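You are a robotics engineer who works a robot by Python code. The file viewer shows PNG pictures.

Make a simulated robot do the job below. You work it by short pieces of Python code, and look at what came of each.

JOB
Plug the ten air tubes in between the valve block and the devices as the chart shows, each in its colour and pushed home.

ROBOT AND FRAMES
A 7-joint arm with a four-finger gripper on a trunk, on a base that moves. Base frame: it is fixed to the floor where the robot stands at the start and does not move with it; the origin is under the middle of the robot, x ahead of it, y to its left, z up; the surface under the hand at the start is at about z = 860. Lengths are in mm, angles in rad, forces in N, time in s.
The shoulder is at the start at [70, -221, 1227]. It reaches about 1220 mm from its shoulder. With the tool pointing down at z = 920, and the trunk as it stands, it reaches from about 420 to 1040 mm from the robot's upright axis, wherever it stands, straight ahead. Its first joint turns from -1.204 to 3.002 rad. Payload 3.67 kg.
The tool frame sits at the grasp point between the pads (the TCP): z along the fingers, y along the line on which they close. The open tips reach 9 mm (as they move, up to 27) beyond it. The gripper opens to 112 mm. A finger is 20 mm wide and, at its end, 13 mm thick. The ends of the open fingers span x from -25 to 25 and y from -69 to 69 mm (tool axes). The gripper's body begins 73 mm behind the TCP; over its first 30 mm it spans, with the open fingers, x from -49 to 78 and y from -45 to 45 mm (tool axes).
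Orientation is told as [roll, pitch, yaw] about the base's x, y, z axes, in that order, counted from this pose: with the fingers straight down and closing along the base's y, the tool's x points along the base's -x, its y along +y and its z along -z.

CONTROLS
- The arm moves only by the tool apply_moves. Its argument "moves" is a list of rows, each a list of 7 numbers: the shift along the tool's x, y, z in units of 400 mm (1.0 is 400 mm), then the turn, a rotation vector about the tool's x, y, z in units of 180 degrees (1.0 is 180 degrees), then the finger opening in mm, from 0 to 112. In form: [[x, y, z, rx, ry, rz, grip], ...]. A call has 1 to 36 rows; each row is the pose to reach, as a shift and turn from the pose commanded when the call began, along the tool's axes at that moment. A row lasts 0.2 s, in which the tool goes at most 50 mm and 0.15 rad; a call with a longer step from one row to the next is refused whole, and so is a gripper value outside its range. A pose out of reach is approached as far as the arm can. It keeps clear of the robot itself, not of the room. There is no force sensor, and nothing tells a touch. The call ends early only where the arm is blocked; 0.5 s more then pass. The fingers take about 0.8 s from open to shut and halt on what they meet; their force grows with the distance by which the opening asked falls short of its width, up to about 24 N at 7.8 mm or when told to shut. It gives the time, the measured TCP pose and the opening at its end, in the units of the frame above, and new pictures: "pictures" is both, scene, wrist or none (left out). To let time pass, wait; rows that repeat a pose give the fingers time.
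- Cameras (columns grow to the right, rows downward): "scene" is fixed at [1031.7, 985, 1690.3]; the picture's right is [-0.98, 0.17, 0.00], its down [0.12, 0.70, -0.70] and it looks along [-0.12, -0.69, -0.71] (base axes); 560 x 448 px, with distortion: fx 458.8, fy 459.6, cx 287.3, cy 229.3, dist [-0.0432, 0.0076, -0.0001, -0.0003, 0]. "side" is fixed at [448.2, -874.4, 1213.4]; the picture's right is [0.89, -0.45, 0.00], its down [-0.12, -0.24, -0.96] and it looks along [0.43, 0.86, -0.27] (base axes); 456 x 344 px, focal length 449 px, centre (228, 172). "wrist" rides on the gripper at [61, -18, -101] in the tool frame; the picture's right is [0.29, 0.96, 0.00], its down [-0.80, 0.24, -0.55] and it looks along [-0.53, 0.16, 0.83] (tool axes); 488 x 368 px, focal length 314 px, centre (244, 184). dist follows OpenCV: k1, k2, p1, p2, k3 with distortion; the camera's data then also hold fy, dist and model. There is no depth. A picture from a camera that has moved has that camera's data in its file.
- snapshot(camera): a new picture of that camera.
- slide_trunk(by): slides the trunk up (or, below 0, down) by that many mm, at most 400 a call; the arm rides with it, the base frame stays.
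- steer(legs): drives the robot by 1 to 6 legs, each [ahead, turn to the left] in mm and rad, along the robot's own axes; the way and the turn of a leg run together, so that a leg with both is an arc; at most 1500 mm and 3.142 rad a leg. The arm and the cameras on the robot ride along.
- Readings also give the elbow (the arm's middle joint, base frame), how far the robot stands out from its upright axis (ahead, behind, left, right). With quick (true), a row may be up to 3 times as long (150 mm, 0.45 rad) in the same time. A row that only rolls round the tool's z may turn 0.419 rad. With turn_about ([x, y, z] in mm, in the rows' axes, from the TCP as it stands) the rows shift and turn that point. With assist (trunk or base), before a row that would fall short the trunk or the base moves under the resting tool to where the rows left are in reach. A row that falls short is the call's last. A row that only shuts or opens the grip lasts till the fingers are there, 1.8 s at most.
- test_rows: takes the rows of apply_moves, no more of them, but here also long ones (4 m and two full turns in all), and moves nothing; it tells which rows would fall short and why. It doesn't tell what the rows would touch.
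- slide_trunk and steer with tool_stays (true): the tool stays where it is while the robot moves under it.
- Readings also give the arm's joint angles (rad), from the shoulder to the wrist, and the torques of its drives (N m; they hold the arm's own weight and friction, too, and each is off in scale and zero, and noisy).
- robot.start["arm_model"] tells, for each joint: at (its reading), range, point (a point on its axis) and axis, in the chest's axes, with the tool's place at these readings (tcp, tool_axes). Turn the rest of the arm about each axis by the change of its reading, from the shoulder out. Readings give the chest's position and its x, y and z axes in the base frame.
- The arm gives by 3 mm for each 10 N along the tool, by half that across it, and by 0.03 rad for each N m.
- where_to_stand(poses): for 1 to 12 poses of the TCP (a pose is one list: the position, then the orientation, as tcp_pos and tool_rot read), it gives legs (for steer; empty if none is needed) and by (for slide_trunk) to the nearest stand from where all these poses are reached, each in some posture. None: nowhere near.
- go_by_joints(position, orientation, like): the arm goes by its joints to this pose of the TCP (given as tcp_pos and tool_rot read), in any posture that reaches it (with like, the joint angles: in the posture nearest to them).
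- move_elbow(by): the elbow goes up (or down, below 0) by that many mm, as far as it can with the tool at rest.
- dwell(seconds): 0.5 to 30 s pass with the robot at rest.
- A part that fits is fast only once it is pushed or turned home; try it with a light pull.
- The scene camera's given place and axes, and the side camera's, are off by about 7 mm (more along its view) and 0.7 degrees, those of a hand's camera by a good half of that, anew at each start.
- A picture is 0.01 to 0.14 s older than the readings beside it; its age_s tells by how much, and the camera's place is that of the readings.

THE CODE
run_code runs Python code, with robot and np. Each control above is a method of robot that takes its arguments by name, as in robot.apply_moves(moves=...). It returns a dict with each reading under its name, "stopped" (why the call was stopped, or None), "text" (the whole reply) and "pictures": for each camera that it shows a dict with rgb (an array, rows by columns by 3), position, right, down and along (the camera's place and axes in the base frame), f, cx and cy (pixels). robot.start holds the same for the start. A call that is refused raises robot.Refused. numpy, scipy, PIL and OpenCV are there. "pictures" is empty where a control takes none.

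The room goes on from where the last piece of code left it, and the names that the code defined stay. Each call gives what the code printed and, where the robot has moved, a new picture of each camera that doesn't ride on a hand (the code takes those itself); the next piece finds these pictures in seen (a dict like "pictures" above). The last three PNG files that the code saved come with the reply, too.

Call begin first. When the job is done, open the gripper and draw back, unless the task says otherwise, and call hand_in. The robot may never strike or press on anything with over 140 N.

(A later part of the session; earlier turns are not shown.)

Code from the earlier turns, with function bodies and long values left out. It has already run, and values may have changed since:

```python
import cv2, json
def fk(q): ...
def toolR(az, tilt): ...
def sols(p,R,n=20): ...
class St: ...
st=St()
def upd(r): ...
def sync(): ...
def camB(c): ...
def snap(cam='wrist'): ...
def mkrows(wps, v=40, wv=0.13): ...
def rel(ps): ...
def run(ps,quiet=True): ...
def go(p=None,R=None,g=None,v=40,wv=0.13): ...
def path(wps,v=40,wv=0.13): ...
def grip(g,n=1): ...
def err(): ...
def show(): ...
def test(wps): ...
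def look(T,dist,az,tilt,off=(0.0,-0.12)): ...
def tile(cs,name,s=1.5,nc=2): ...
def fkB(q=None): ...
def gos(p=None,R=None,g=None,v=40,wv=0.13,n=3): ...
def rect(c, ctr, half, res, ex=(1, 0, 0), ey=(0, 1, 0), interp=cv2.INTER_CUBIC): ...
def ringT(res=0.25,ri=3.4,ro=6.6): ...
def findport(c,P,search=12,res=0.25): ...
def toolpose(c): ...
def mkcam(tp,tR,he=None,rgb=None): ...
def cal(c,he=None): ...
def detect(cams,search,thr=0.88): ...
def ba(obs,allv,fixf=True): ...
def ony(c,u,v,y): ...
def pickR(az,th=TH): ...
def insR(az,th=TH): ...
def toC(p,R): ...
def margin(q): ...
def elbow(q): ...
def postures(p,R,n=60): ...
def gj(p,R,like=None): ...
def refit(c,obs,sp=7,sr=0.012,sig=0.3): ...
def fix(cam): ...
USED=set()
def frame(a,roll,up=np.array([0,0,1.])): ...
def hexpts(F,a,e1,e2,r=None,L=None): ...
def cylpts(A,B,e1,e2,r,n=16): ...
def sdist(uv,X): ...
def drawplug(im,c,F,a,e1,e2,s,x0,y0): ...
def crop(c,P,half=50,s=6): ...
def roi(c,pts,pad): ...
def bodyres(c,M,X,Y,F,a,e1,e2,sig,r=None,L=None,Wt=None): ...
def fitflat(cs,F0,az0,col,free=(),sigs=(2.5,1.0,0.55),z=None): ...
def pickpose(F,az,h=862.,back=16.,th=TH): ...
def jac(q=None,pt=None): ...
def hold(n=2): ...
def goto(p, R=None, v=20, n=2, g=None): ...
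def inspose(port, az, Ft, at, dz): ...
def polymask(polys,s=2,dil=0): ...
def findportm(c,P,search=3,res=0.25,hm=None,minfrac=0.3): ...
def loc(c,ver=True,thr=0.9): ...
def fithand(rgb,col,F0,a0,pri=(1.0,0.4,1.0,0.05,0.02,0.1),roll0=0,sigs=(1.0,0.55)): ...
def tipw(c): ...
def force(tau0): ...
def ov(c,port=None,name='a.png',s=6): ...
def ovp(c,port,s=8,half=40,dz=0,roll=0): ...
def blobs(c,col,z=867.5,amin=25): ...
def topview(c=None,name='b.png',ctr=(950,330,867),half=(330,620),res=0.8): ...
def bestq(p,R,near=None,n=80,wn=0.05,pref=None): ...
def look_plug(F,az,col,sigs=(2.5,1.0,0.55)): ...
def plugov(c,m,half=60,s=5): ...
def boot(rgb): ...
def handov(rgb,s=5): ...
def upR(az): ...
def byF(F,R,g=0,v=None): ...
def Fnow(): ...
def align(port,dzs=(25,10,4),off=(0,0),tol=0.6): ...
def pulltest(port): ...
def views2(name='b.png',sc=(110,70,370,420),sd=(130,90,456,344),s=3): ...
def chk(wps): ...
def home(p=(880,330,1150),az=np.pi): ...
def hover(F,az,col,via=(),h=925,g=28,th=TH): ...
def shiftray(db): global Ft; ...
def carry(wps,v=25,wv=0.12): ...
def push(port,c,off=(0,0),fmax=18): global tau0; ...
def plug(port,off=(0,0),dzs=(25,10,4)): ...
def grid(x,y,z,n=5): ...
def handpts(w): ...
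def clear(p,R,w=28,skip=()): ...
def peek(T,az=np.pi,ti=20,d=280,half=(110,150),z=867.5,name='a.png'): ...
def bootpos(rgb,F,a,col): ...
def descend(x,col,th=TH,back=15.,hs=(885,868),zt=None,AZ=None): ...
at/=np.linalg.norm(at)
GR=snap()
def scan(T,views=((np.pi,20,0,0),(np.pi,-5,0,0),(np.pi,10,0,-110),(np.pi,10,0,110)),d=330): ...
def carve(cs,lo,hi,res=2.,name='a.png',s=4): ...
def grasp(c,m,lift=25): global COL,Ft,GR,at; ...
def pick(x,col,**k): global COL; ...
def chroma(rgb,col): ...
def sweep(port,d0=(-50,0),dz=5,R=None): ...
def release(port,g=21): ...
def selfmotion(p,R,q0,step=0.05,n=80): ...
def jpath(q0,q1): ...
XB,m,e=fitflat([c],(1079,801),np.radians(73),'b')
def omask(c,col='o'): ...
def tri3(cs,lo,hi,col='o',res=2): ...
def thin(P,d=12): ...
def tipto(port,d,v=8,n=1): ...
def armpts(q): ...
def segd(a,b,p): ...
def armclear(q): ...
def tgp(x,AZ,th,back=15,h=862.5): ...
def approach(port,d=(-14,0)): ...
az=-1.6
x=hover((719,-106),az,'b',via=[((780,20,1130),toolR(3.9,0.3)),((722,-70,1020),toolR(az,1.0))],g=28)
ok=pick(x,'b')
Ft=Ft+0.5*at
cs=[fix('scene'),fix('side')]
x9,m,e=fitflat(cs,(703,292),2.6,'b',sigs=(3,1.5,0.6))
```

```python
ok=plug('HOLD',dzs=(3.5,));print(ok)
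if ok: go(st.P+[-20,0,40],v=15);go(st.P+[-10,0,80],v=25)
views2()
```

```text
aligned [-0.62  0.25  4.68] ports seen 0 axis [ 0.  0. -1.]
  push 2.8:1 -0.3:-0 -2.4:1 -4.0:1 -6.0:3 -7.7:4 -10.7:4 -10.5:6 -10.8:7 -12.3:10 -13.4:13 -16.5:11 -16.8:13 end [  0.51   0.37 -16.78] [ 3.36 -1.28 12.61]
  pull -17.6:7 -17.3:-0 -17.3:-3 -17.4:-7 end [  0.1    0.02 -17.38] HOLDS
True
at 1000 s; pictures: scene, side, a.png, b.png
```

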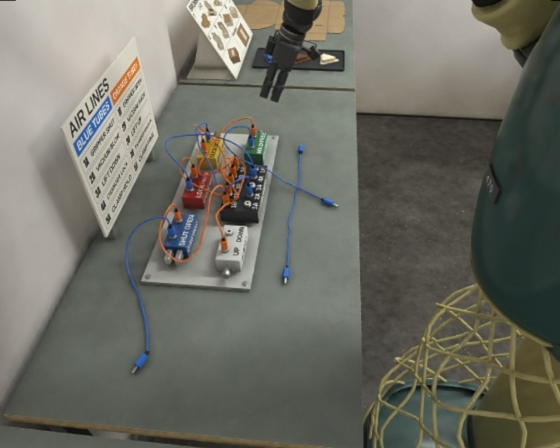

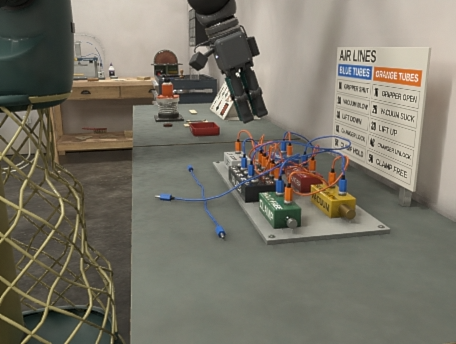

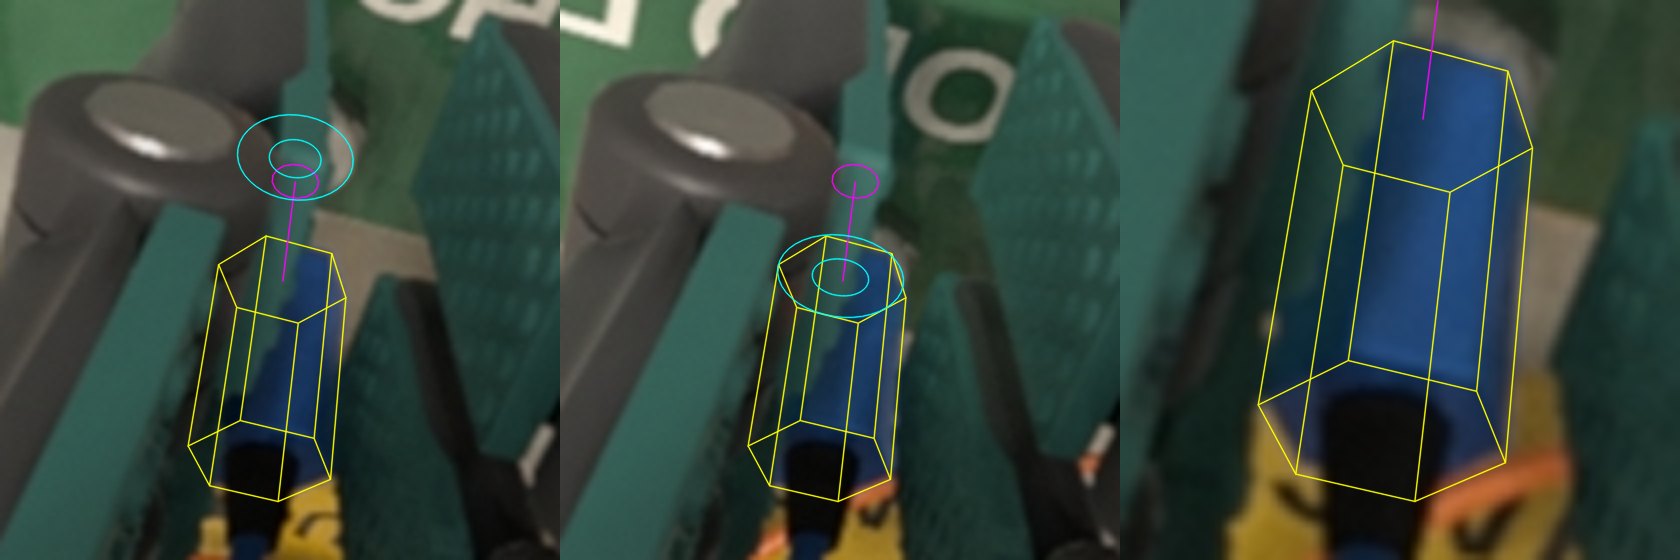

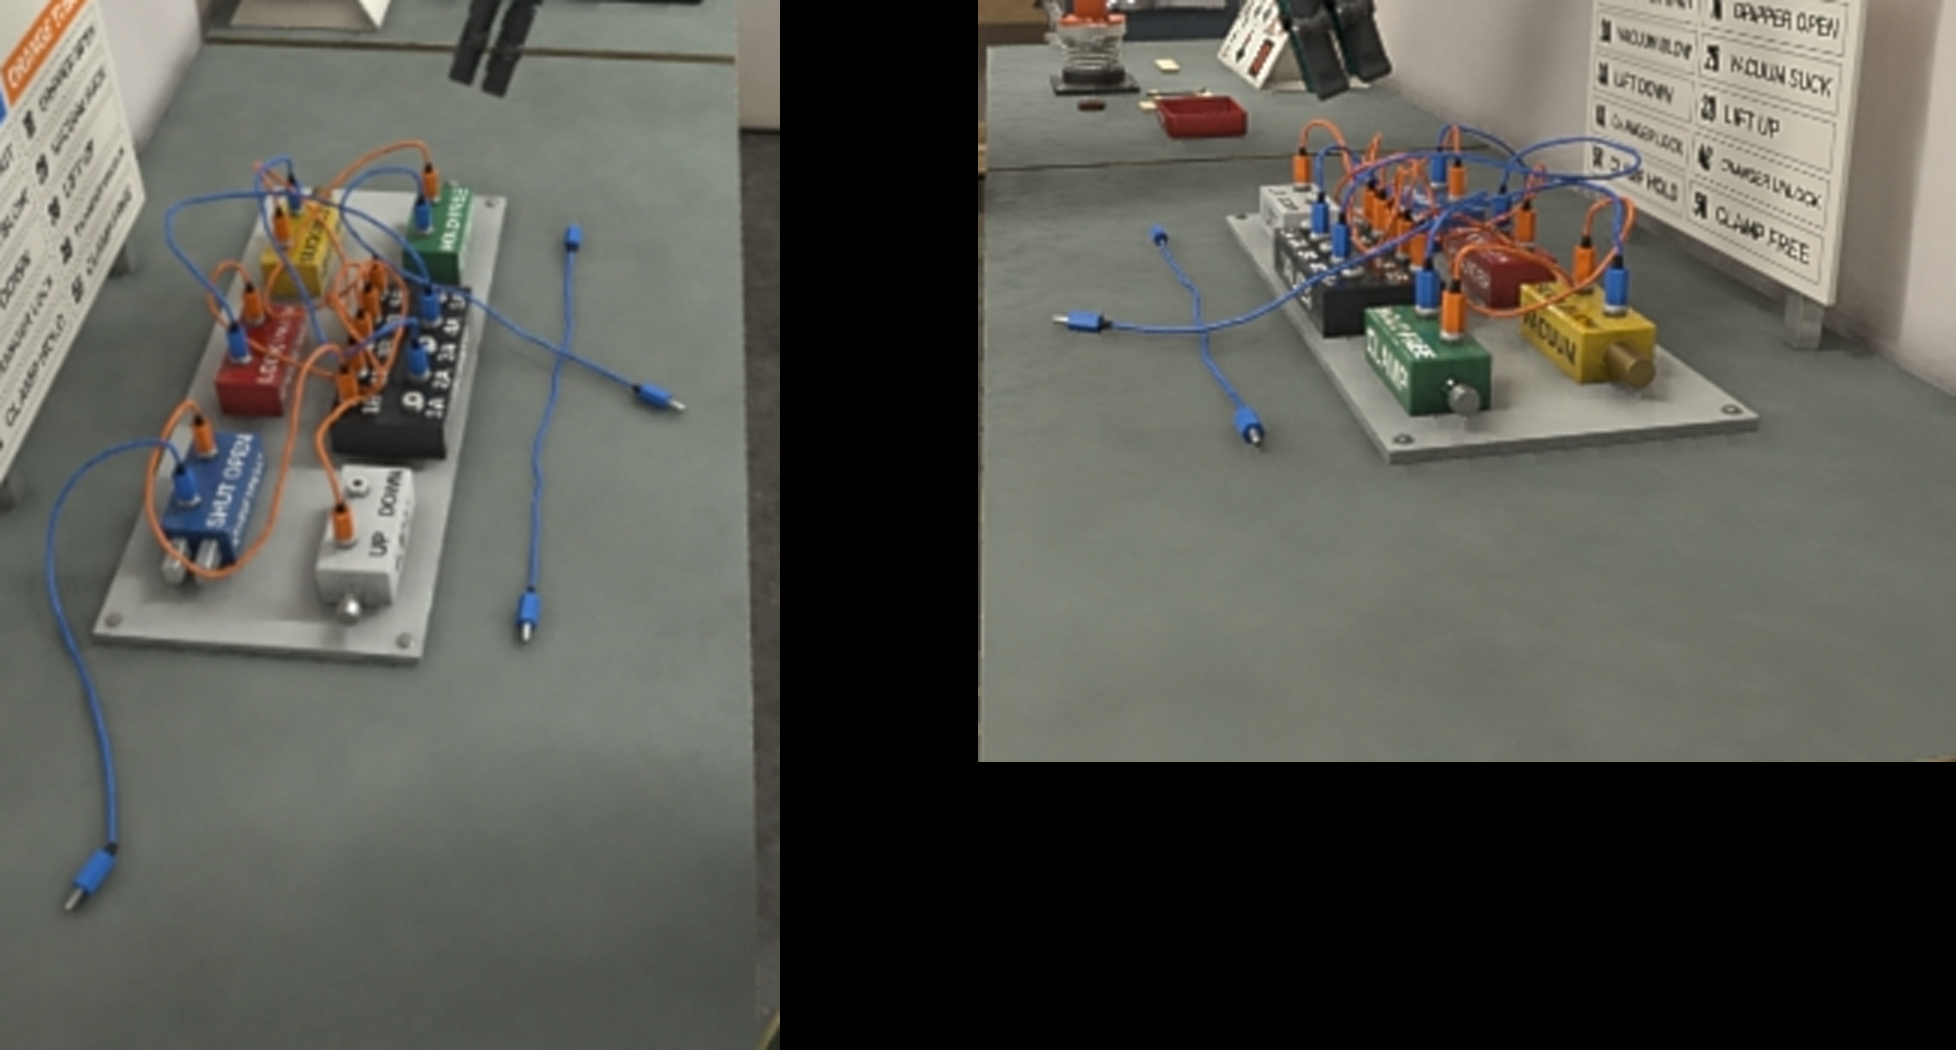

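```python
go(st.P+[-20,60,50],g=28,v=30);home((880,330,1150))
AZ=2.58;th=np.radians(25)
p,R_=tgp(x9,AZ,th,h=935)
wps=[((780,290,1090),toolR(2.7,0.6),28),(p,R_,28)]
if chk(wps+[(p-[0,0,73],R_,28)]):
    path(wps,v=30);hold(2);show();print(elbow(st.q),armclear(st.q))
    c,x,m,e=look_plug(x9[:2],x9[2],'b',(4,2,1,0.55));print(x[:3],e)
    tile([c['rgb'],cv2.resize(plugov(c,m),(368,368))],'w.png',1.8,2);views2()
```

```text
t 1007.9 p [732.6  287.21 965.9 ] err [-0.1   0.91 -2.11] [4.2  0.37 0.14] w 27.6 q [ 1.96  0.43 -0.2   1.78  0.1  -1.28 -0.02]
[ 819.21  239.28 1529.7 ] (array([ 903.,  180., 1059.]), [('4A', 114), ('HOLD', 127), ('5B', 134)])
[708.4  299.36   2.57] 0.16740340016729016
at 1008 s; pictures: scene, side, w.png, b.png
```

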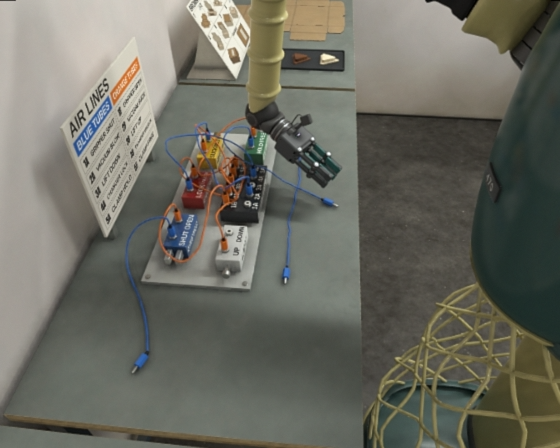

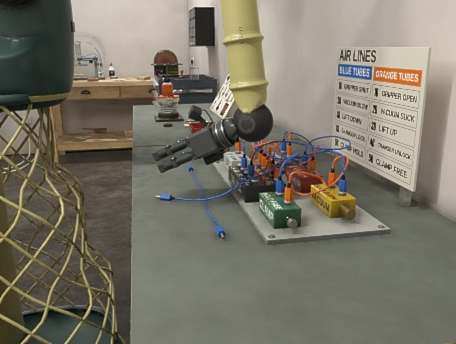

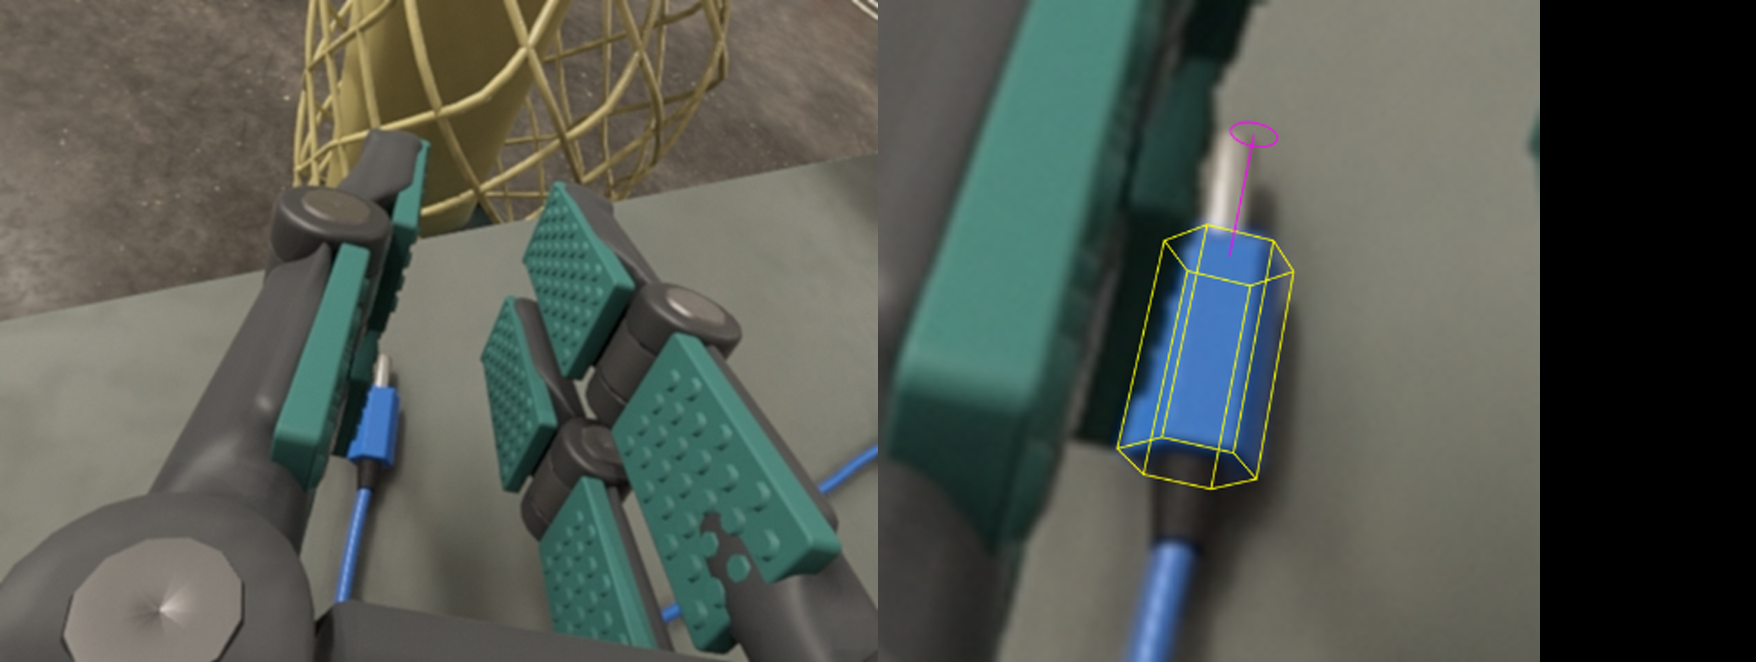

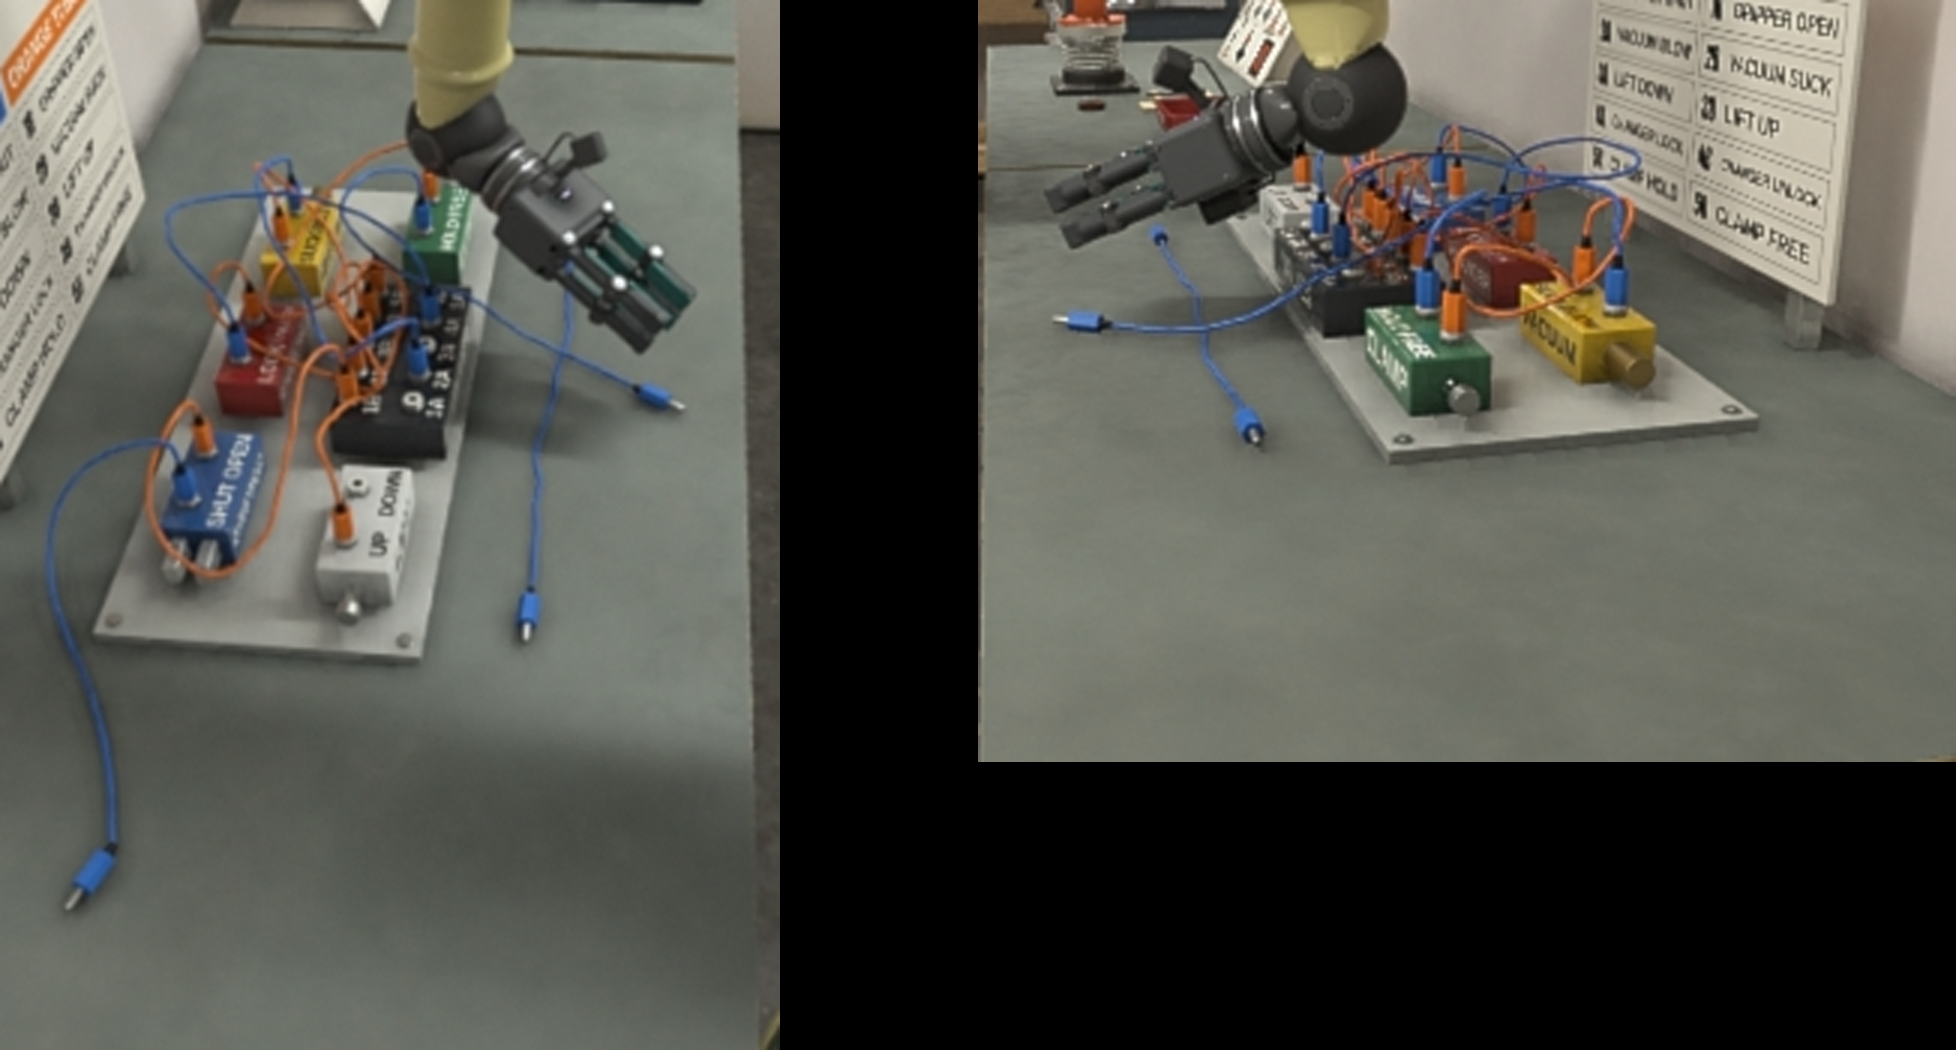

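```python
x[2]=2.63
ok=pick(x,'b',AZ=AZ,th=th,hs=(895,878,868));print(ok)
if ok:
    R=upR(np.pi)
    wps=[byF((730,270,990),toolR(2.7,0.9)),byF((820,180,1130),toolR(2.9,0.2)),byF((910,170,1160),R),byF((912,215,1050),R)]
    print(carry(wps,v=22))
```

```text
clearance [('valve', 20.0), ('HOLD', 25.4), ('5A', 33.5)]
  h 895 [707.64 299.43   2.65] e 0.09 in tool [-44.41  -3.02  51.28]
  h 878 [707.67 298.45   2.64] e 0.07 in tool [-29.41  -0.5   42.95]
  h 868 [708.22 298.2    2.63] e 0.09 in tool [-18.75  -1.33  37.37]
  low K 863.2/863.0 [708.06 298.49   2.63] e 0.09 in tool [-14.49  -0.78  36.5 ] dt [-0.05 -0.03]
  Ft [-14.48   0.    36.52] [ 0.42 -0.05  0.91] width 16.1 boot before/after [26.  35.6] [26.2 35.7]
True
t 1020.5 p [ 883.75  216.25 1075.  ] err [ 0.23  1.25 -2.06] [3.63 1.25 2.48] w 16.1 q [ 2.55  0.51 -0.34  2.25 -0.22  0.21 -0.38]
  elbow [ 651.72  198.21 1735.85]
  loc 5A(-0.5,-0.8|1.0) 3A(-0.5,-1.0|1.0) 1A(-0.5,-1.1|1.0) corr [0.22 0.73 0.37] res 0.03
True
at 1021 s; pictures: scene, side, a.png, w.png, b.png
```

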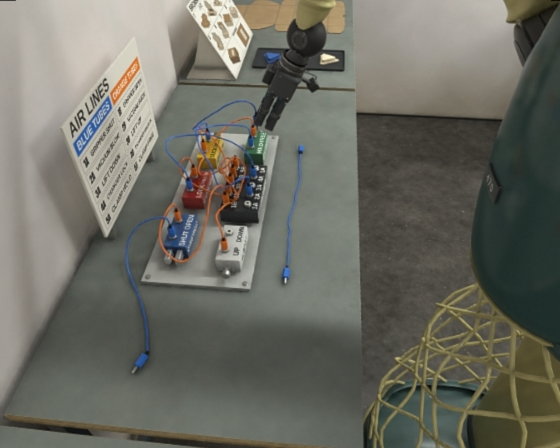

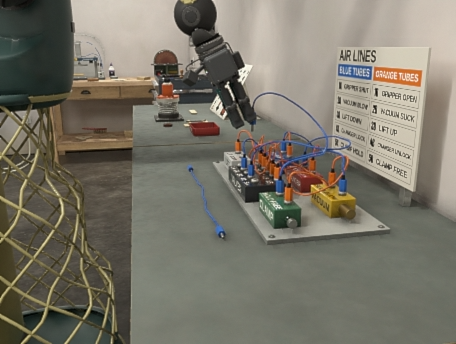

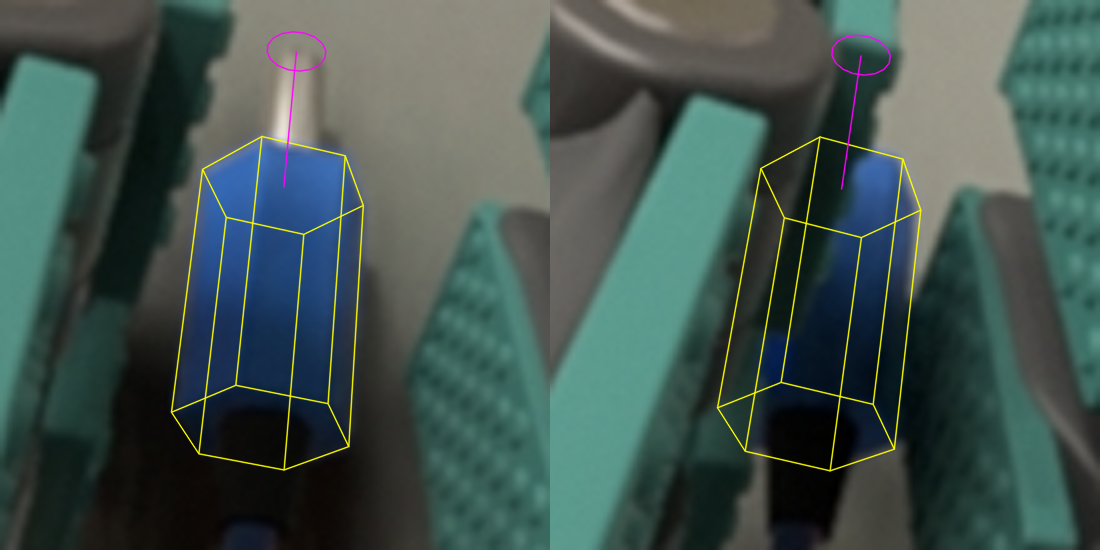

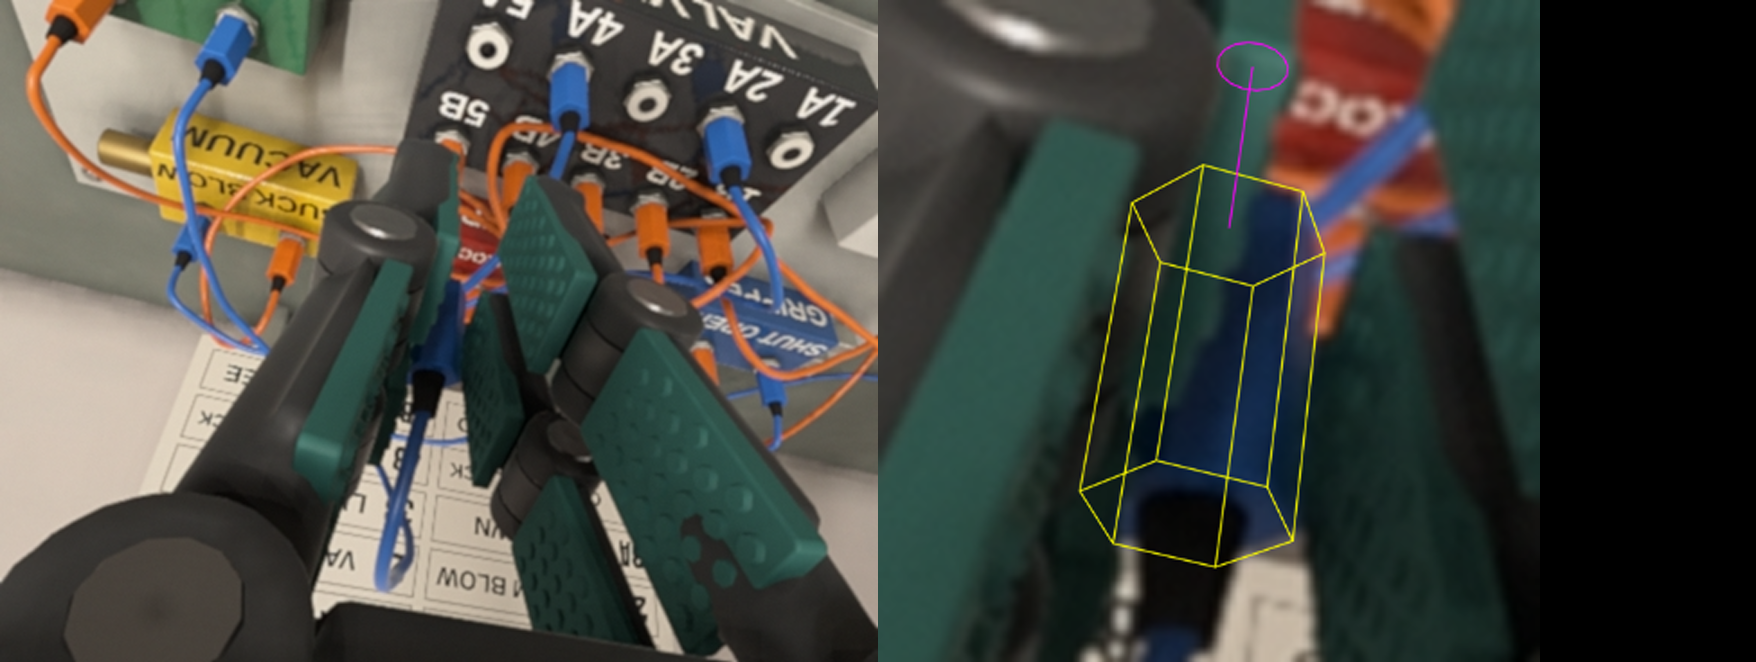

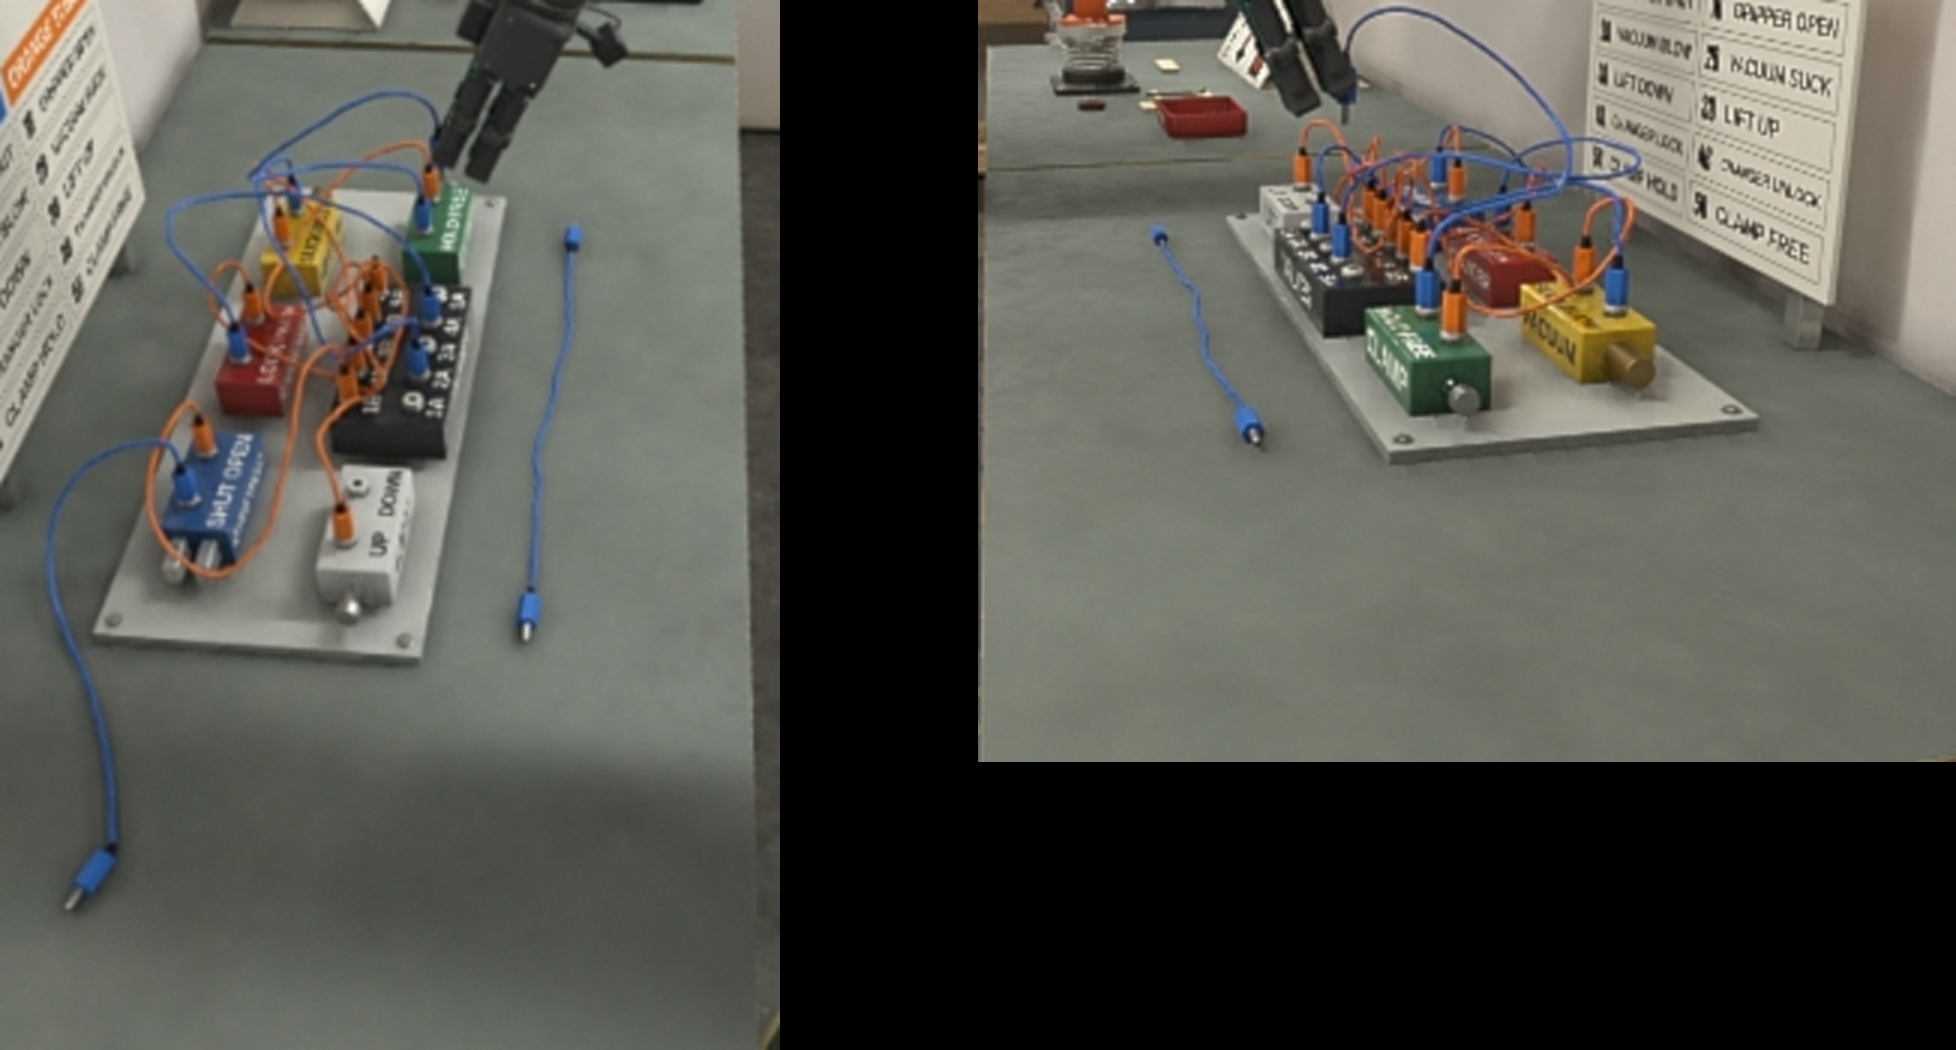

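```python
GR['w']=st.w
approach('5A',(-10,-8))
```

```text
boot [26.2 35.8] [26.2 35.7]
at 1026 s; pictures: scene, side, w.png, b.png
```

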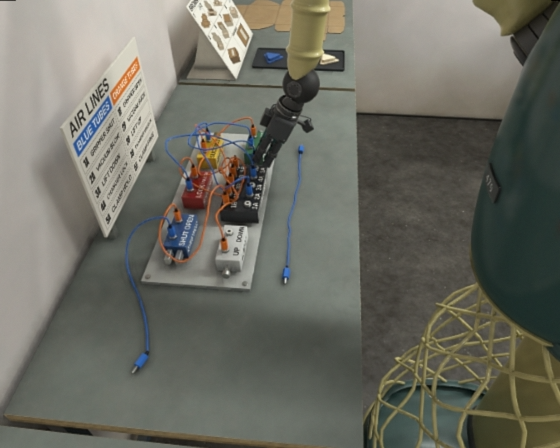

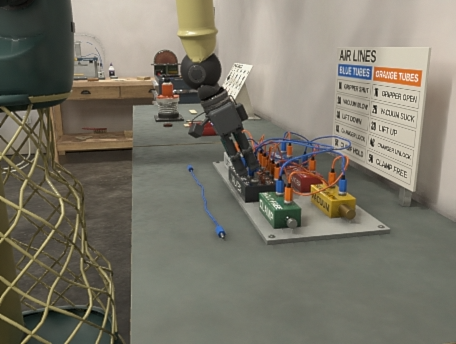

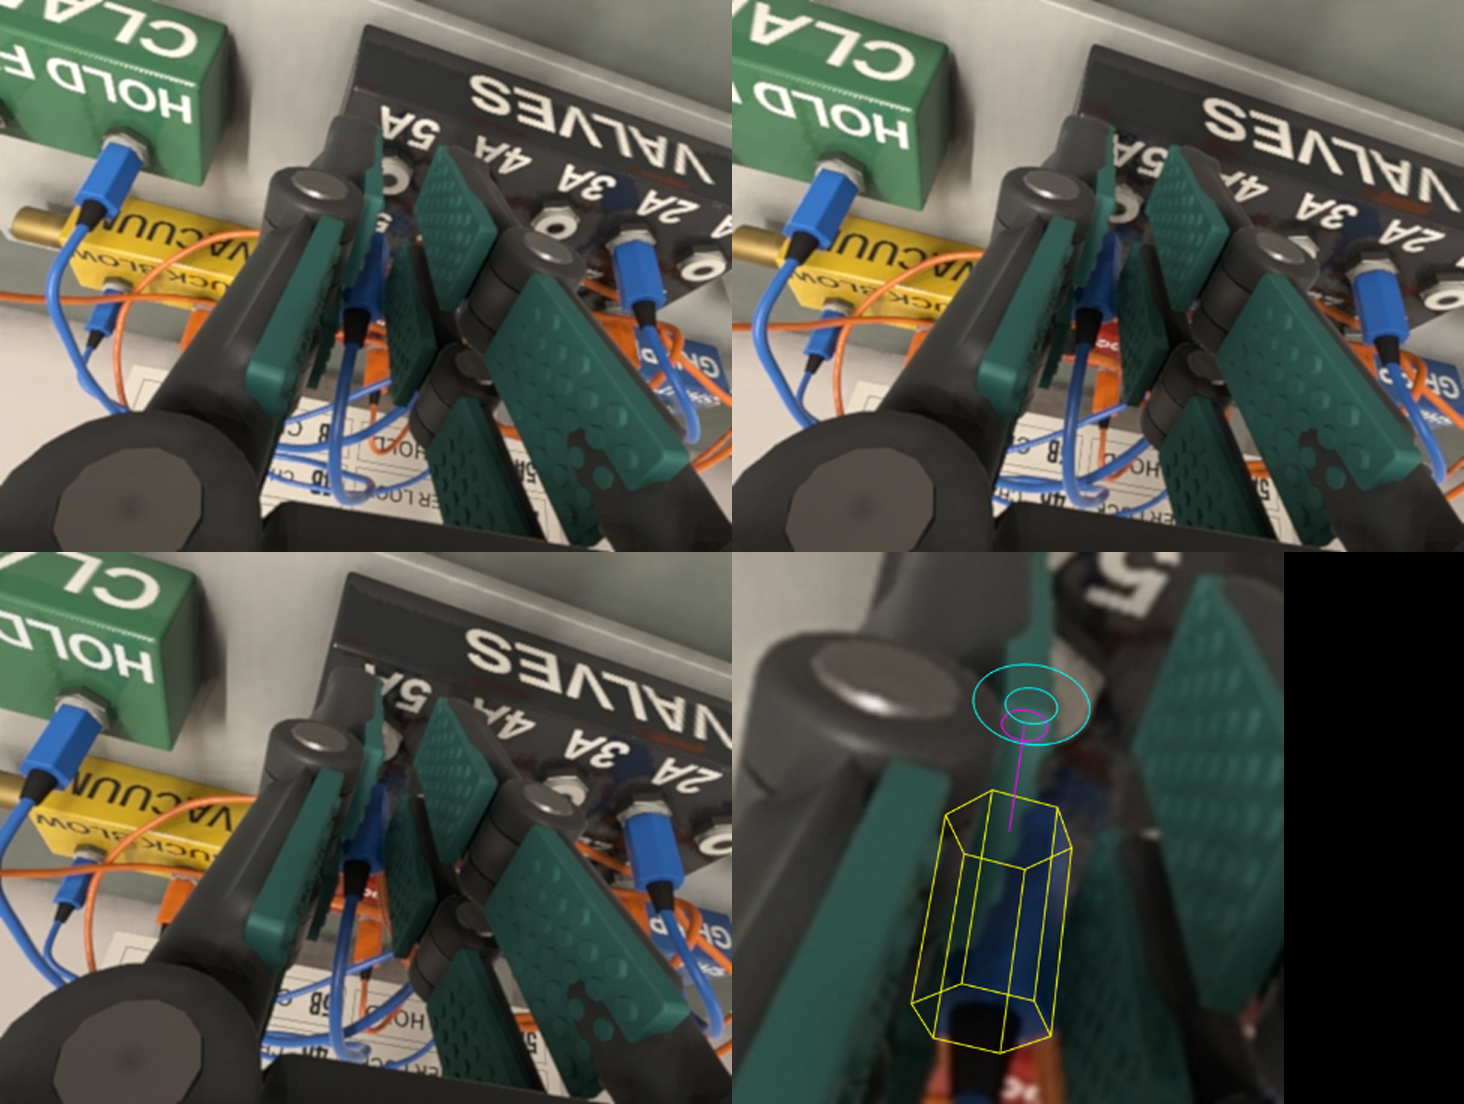

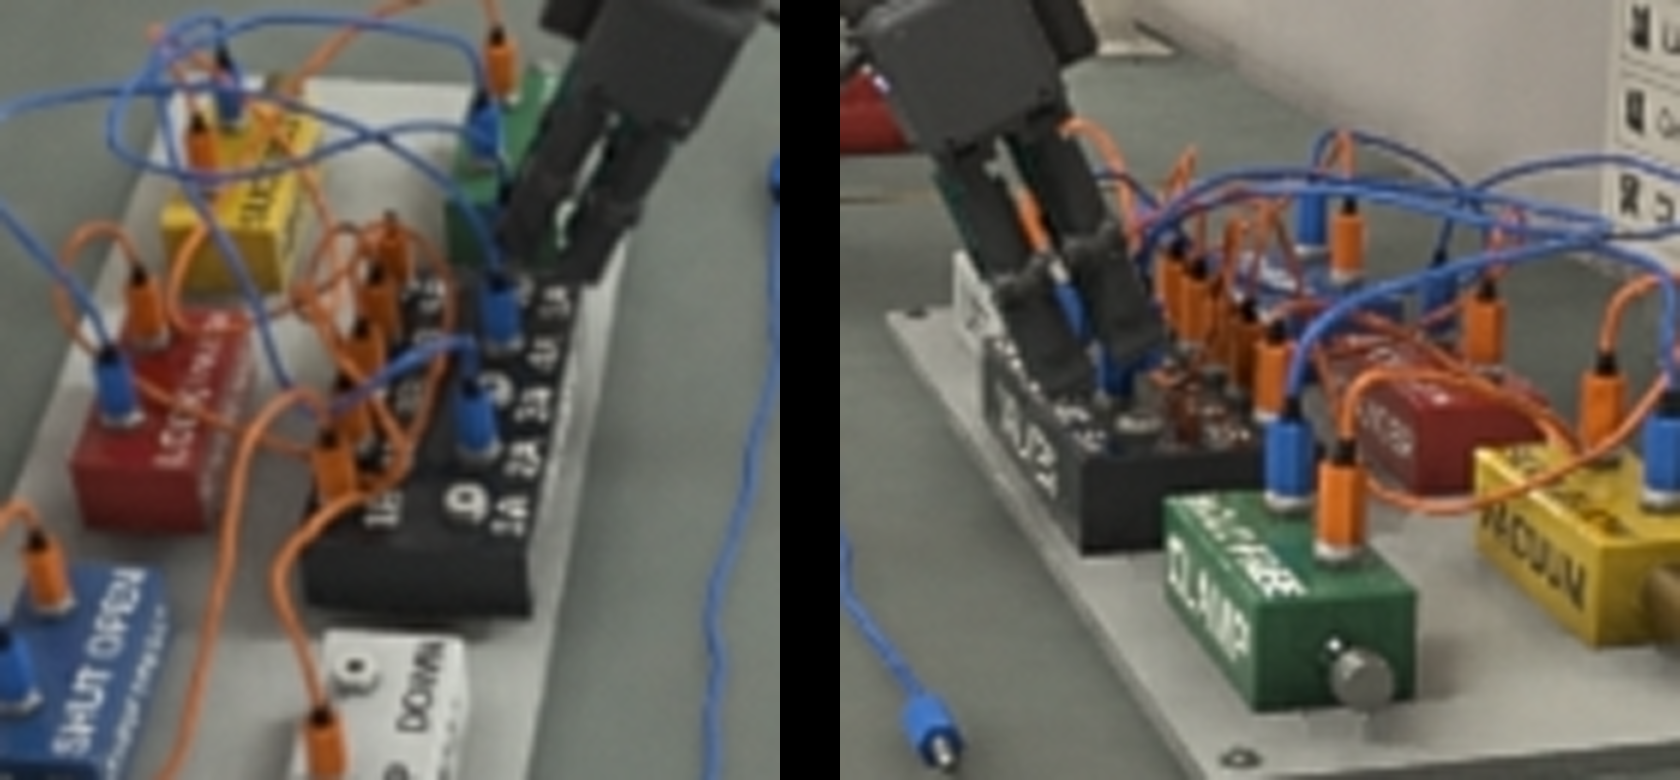

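```python
ok=plug('5A',dzs=(3.5,));print(ok)
if ok: go(st.P+[-25,0,40],v=15);go(st.P+[-15,0,80],v=25)
views2()
```

```text
aligned [-0.5   0.28  3.39] ports seen 1 axis [-0.  0. -1.]
  push 0.8:-1 -0.5:-2 -1.7:0 -4.2:-1 -5.1:1 -6.8:4 -9.3:2 -10.4:3 -11.3:4 -13.2:6 -15.0:9 -15.0:8 -18.0:9 -17.7:10 -17.7:14 end [  0.01  -1.39 -17.67] [ 4.75 -2.65 13.77]
  pull -17.6:8 -18.1:2 -18.1:0 -17.5:-8 end [ -0.34  -0.65 -17.51] HOLDS
True
at 1045 s; pictures: scene, side, a.png, b.png
```

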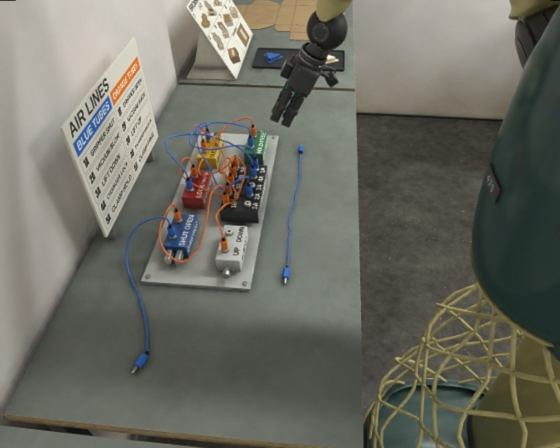

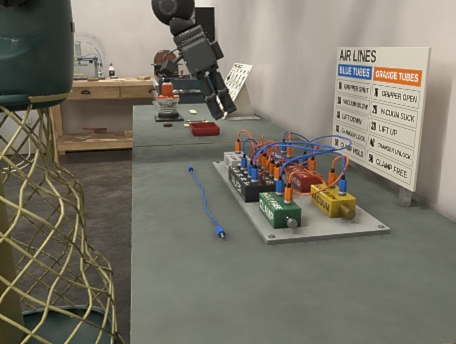

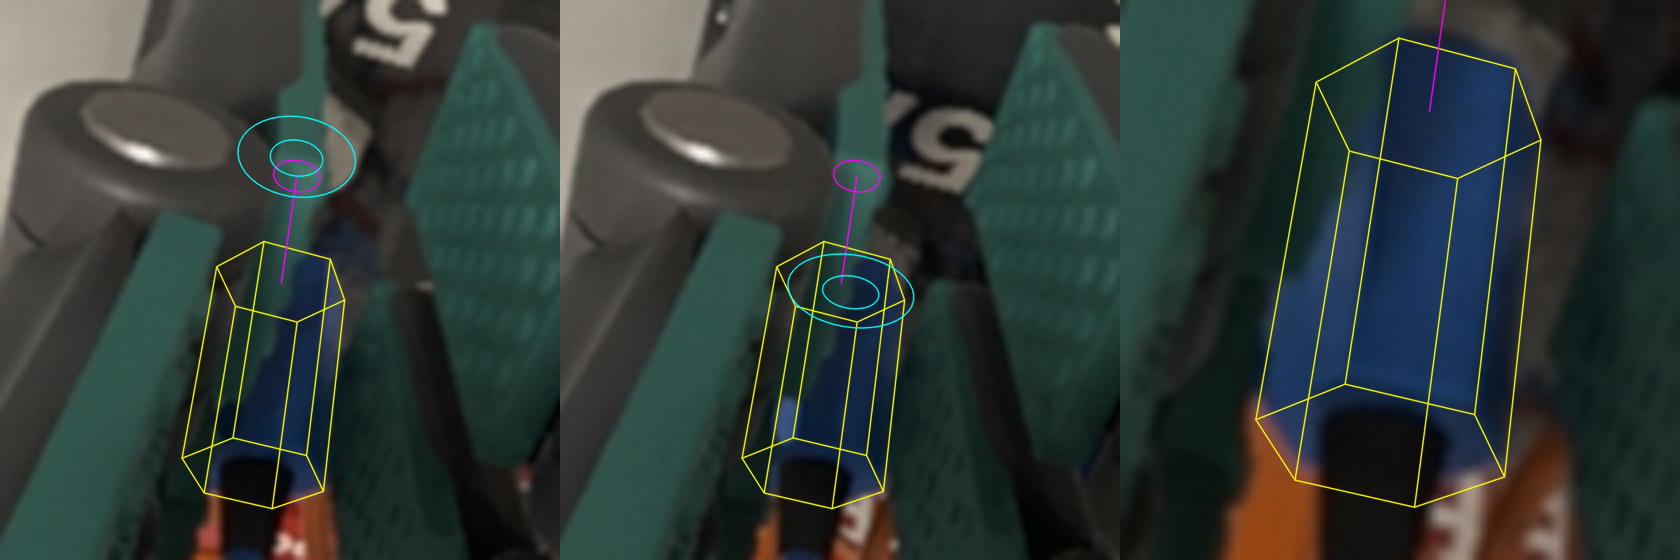

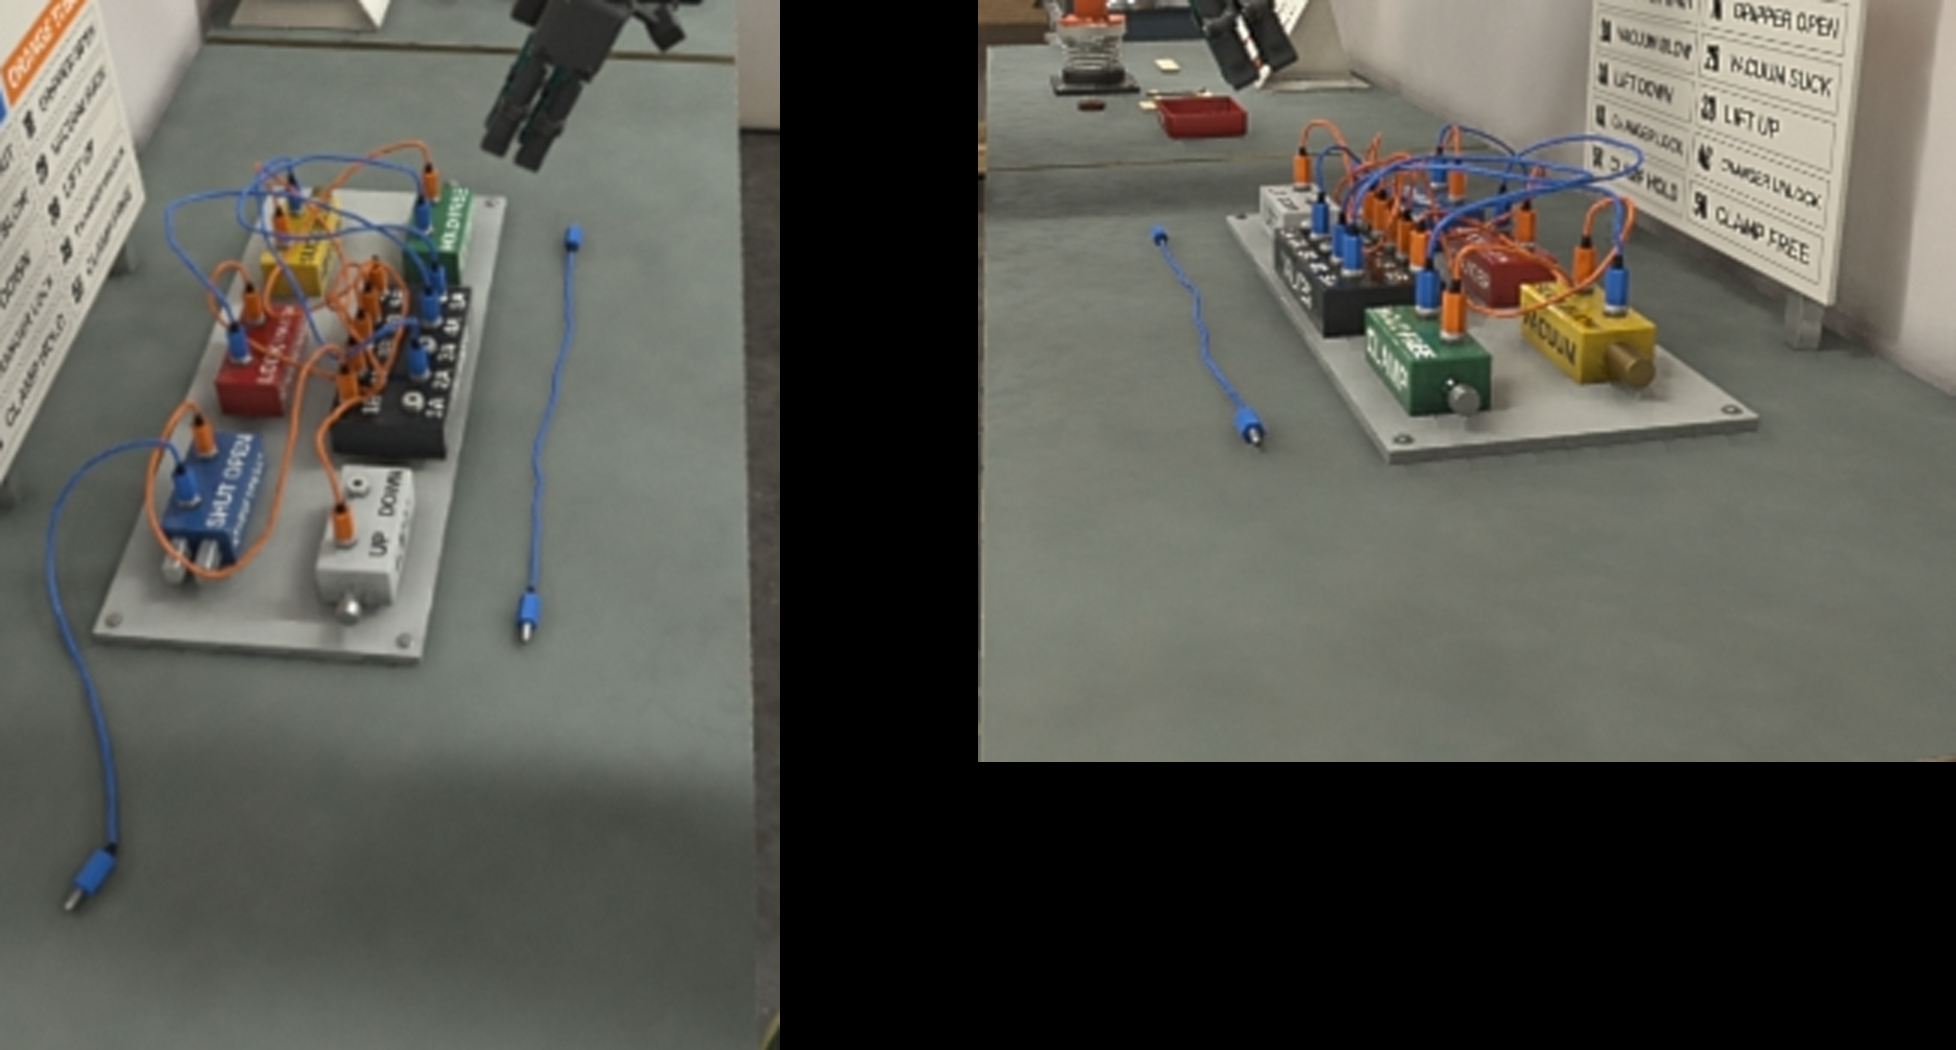

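```python
print(XB[:3]);x7=np.array(XB,float).copy()
for thd in(20,24):
    for AZ in(1.23,1.3,1.36):
        p,R_=tgp(x7,AZ,np.radians(thd));q=bestq(p,R_,n=30)
        print(thd,round(AZ,2),clear(p,R_,28),None if q is None else (armclear(q),q.round(2),round(margin(q).min(),2),elbow(q).round()))
```

```text
[1077.39  800.2     1.23]
20 1.23 [('UP', 15.4), ('lift', 22.7), ('grp', 28.8)] ((array([998., 576., 970.]), [('UP', 63), ('SHUT', 116), ('OPEN', 152)]), array([ 1.48,  0.42,  0.81,  1.57,  1.46, -0.44,  0.  ]), np.float64(0.82), array([ 852.,  274., 1315.]))
20 1.3 [('grp', 22.9), ('UP', 23.4), ('lift', 28.5)] ((array([1013.,  572.,  970.]), [('UP', 77), ('SHUT', 104), ('OPEN', 147)]), array([ 1.64,  0.21,  0.47,  1.53,  1.58, -0.73,  0.11]), np.float64(0.61), array([ 884.,  371., 1388.]))
20 1.36 [('grp', 14.5), ('UP', 30.8), ('SHUT', 35.7)] ((array([1025.,  569.,  970.]), [('UP', 83), ('SHUT', 94), ('OPEN', 137)]), array([ 1.59,  0.29,  0.59,  1.5 ,  1.35, -0.65,  0.21]), np.float64(0.69), array([ 876.,  335., 1364.]))
24 1.23 [('UP', 27.3), ('lift', 40.3), ('grp', 42.9)] ((array([1001.,  584.,  985.]), [('UP', 83), ('SHUT', 124), ('OPEN', 166)]), array([ 1.66,  0.22,  0.5 ,  1.58,  1.72, -0.63,  0.01]), np.float64(0.62), array([ 883.,  367., 1399.]))
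24 1.3 [('grp', 35.3), ('UP', 35.7), ('lift', 44.5)] ((array([1015.,  579.,  985.]), [('UP', 91), ('SHUT', 112), ('OPEN', 157)]), array([ 1.74, -0.  ,  0.23,  1.55,  1.78, -0.89,  0.16]), np.float64(0.4), array([ 889.,  472., 1437.]))
24 1.36 [('grp', 30.9), ('UP', 41.6), ('SHUT', 45.5)] ((array([1027.,  576.,  985.]), [('UP', 94), ('SHUT', 103), ('OPEN', 147)]), array([ 1.6 ,  0.31,  0.63,  1.52,  1.29, -0.54,  0.25]), np.float64(0.71), array([ 874.,  327., 1367.]))
at 1045 s; pictures: none, as the robot has not moved
```

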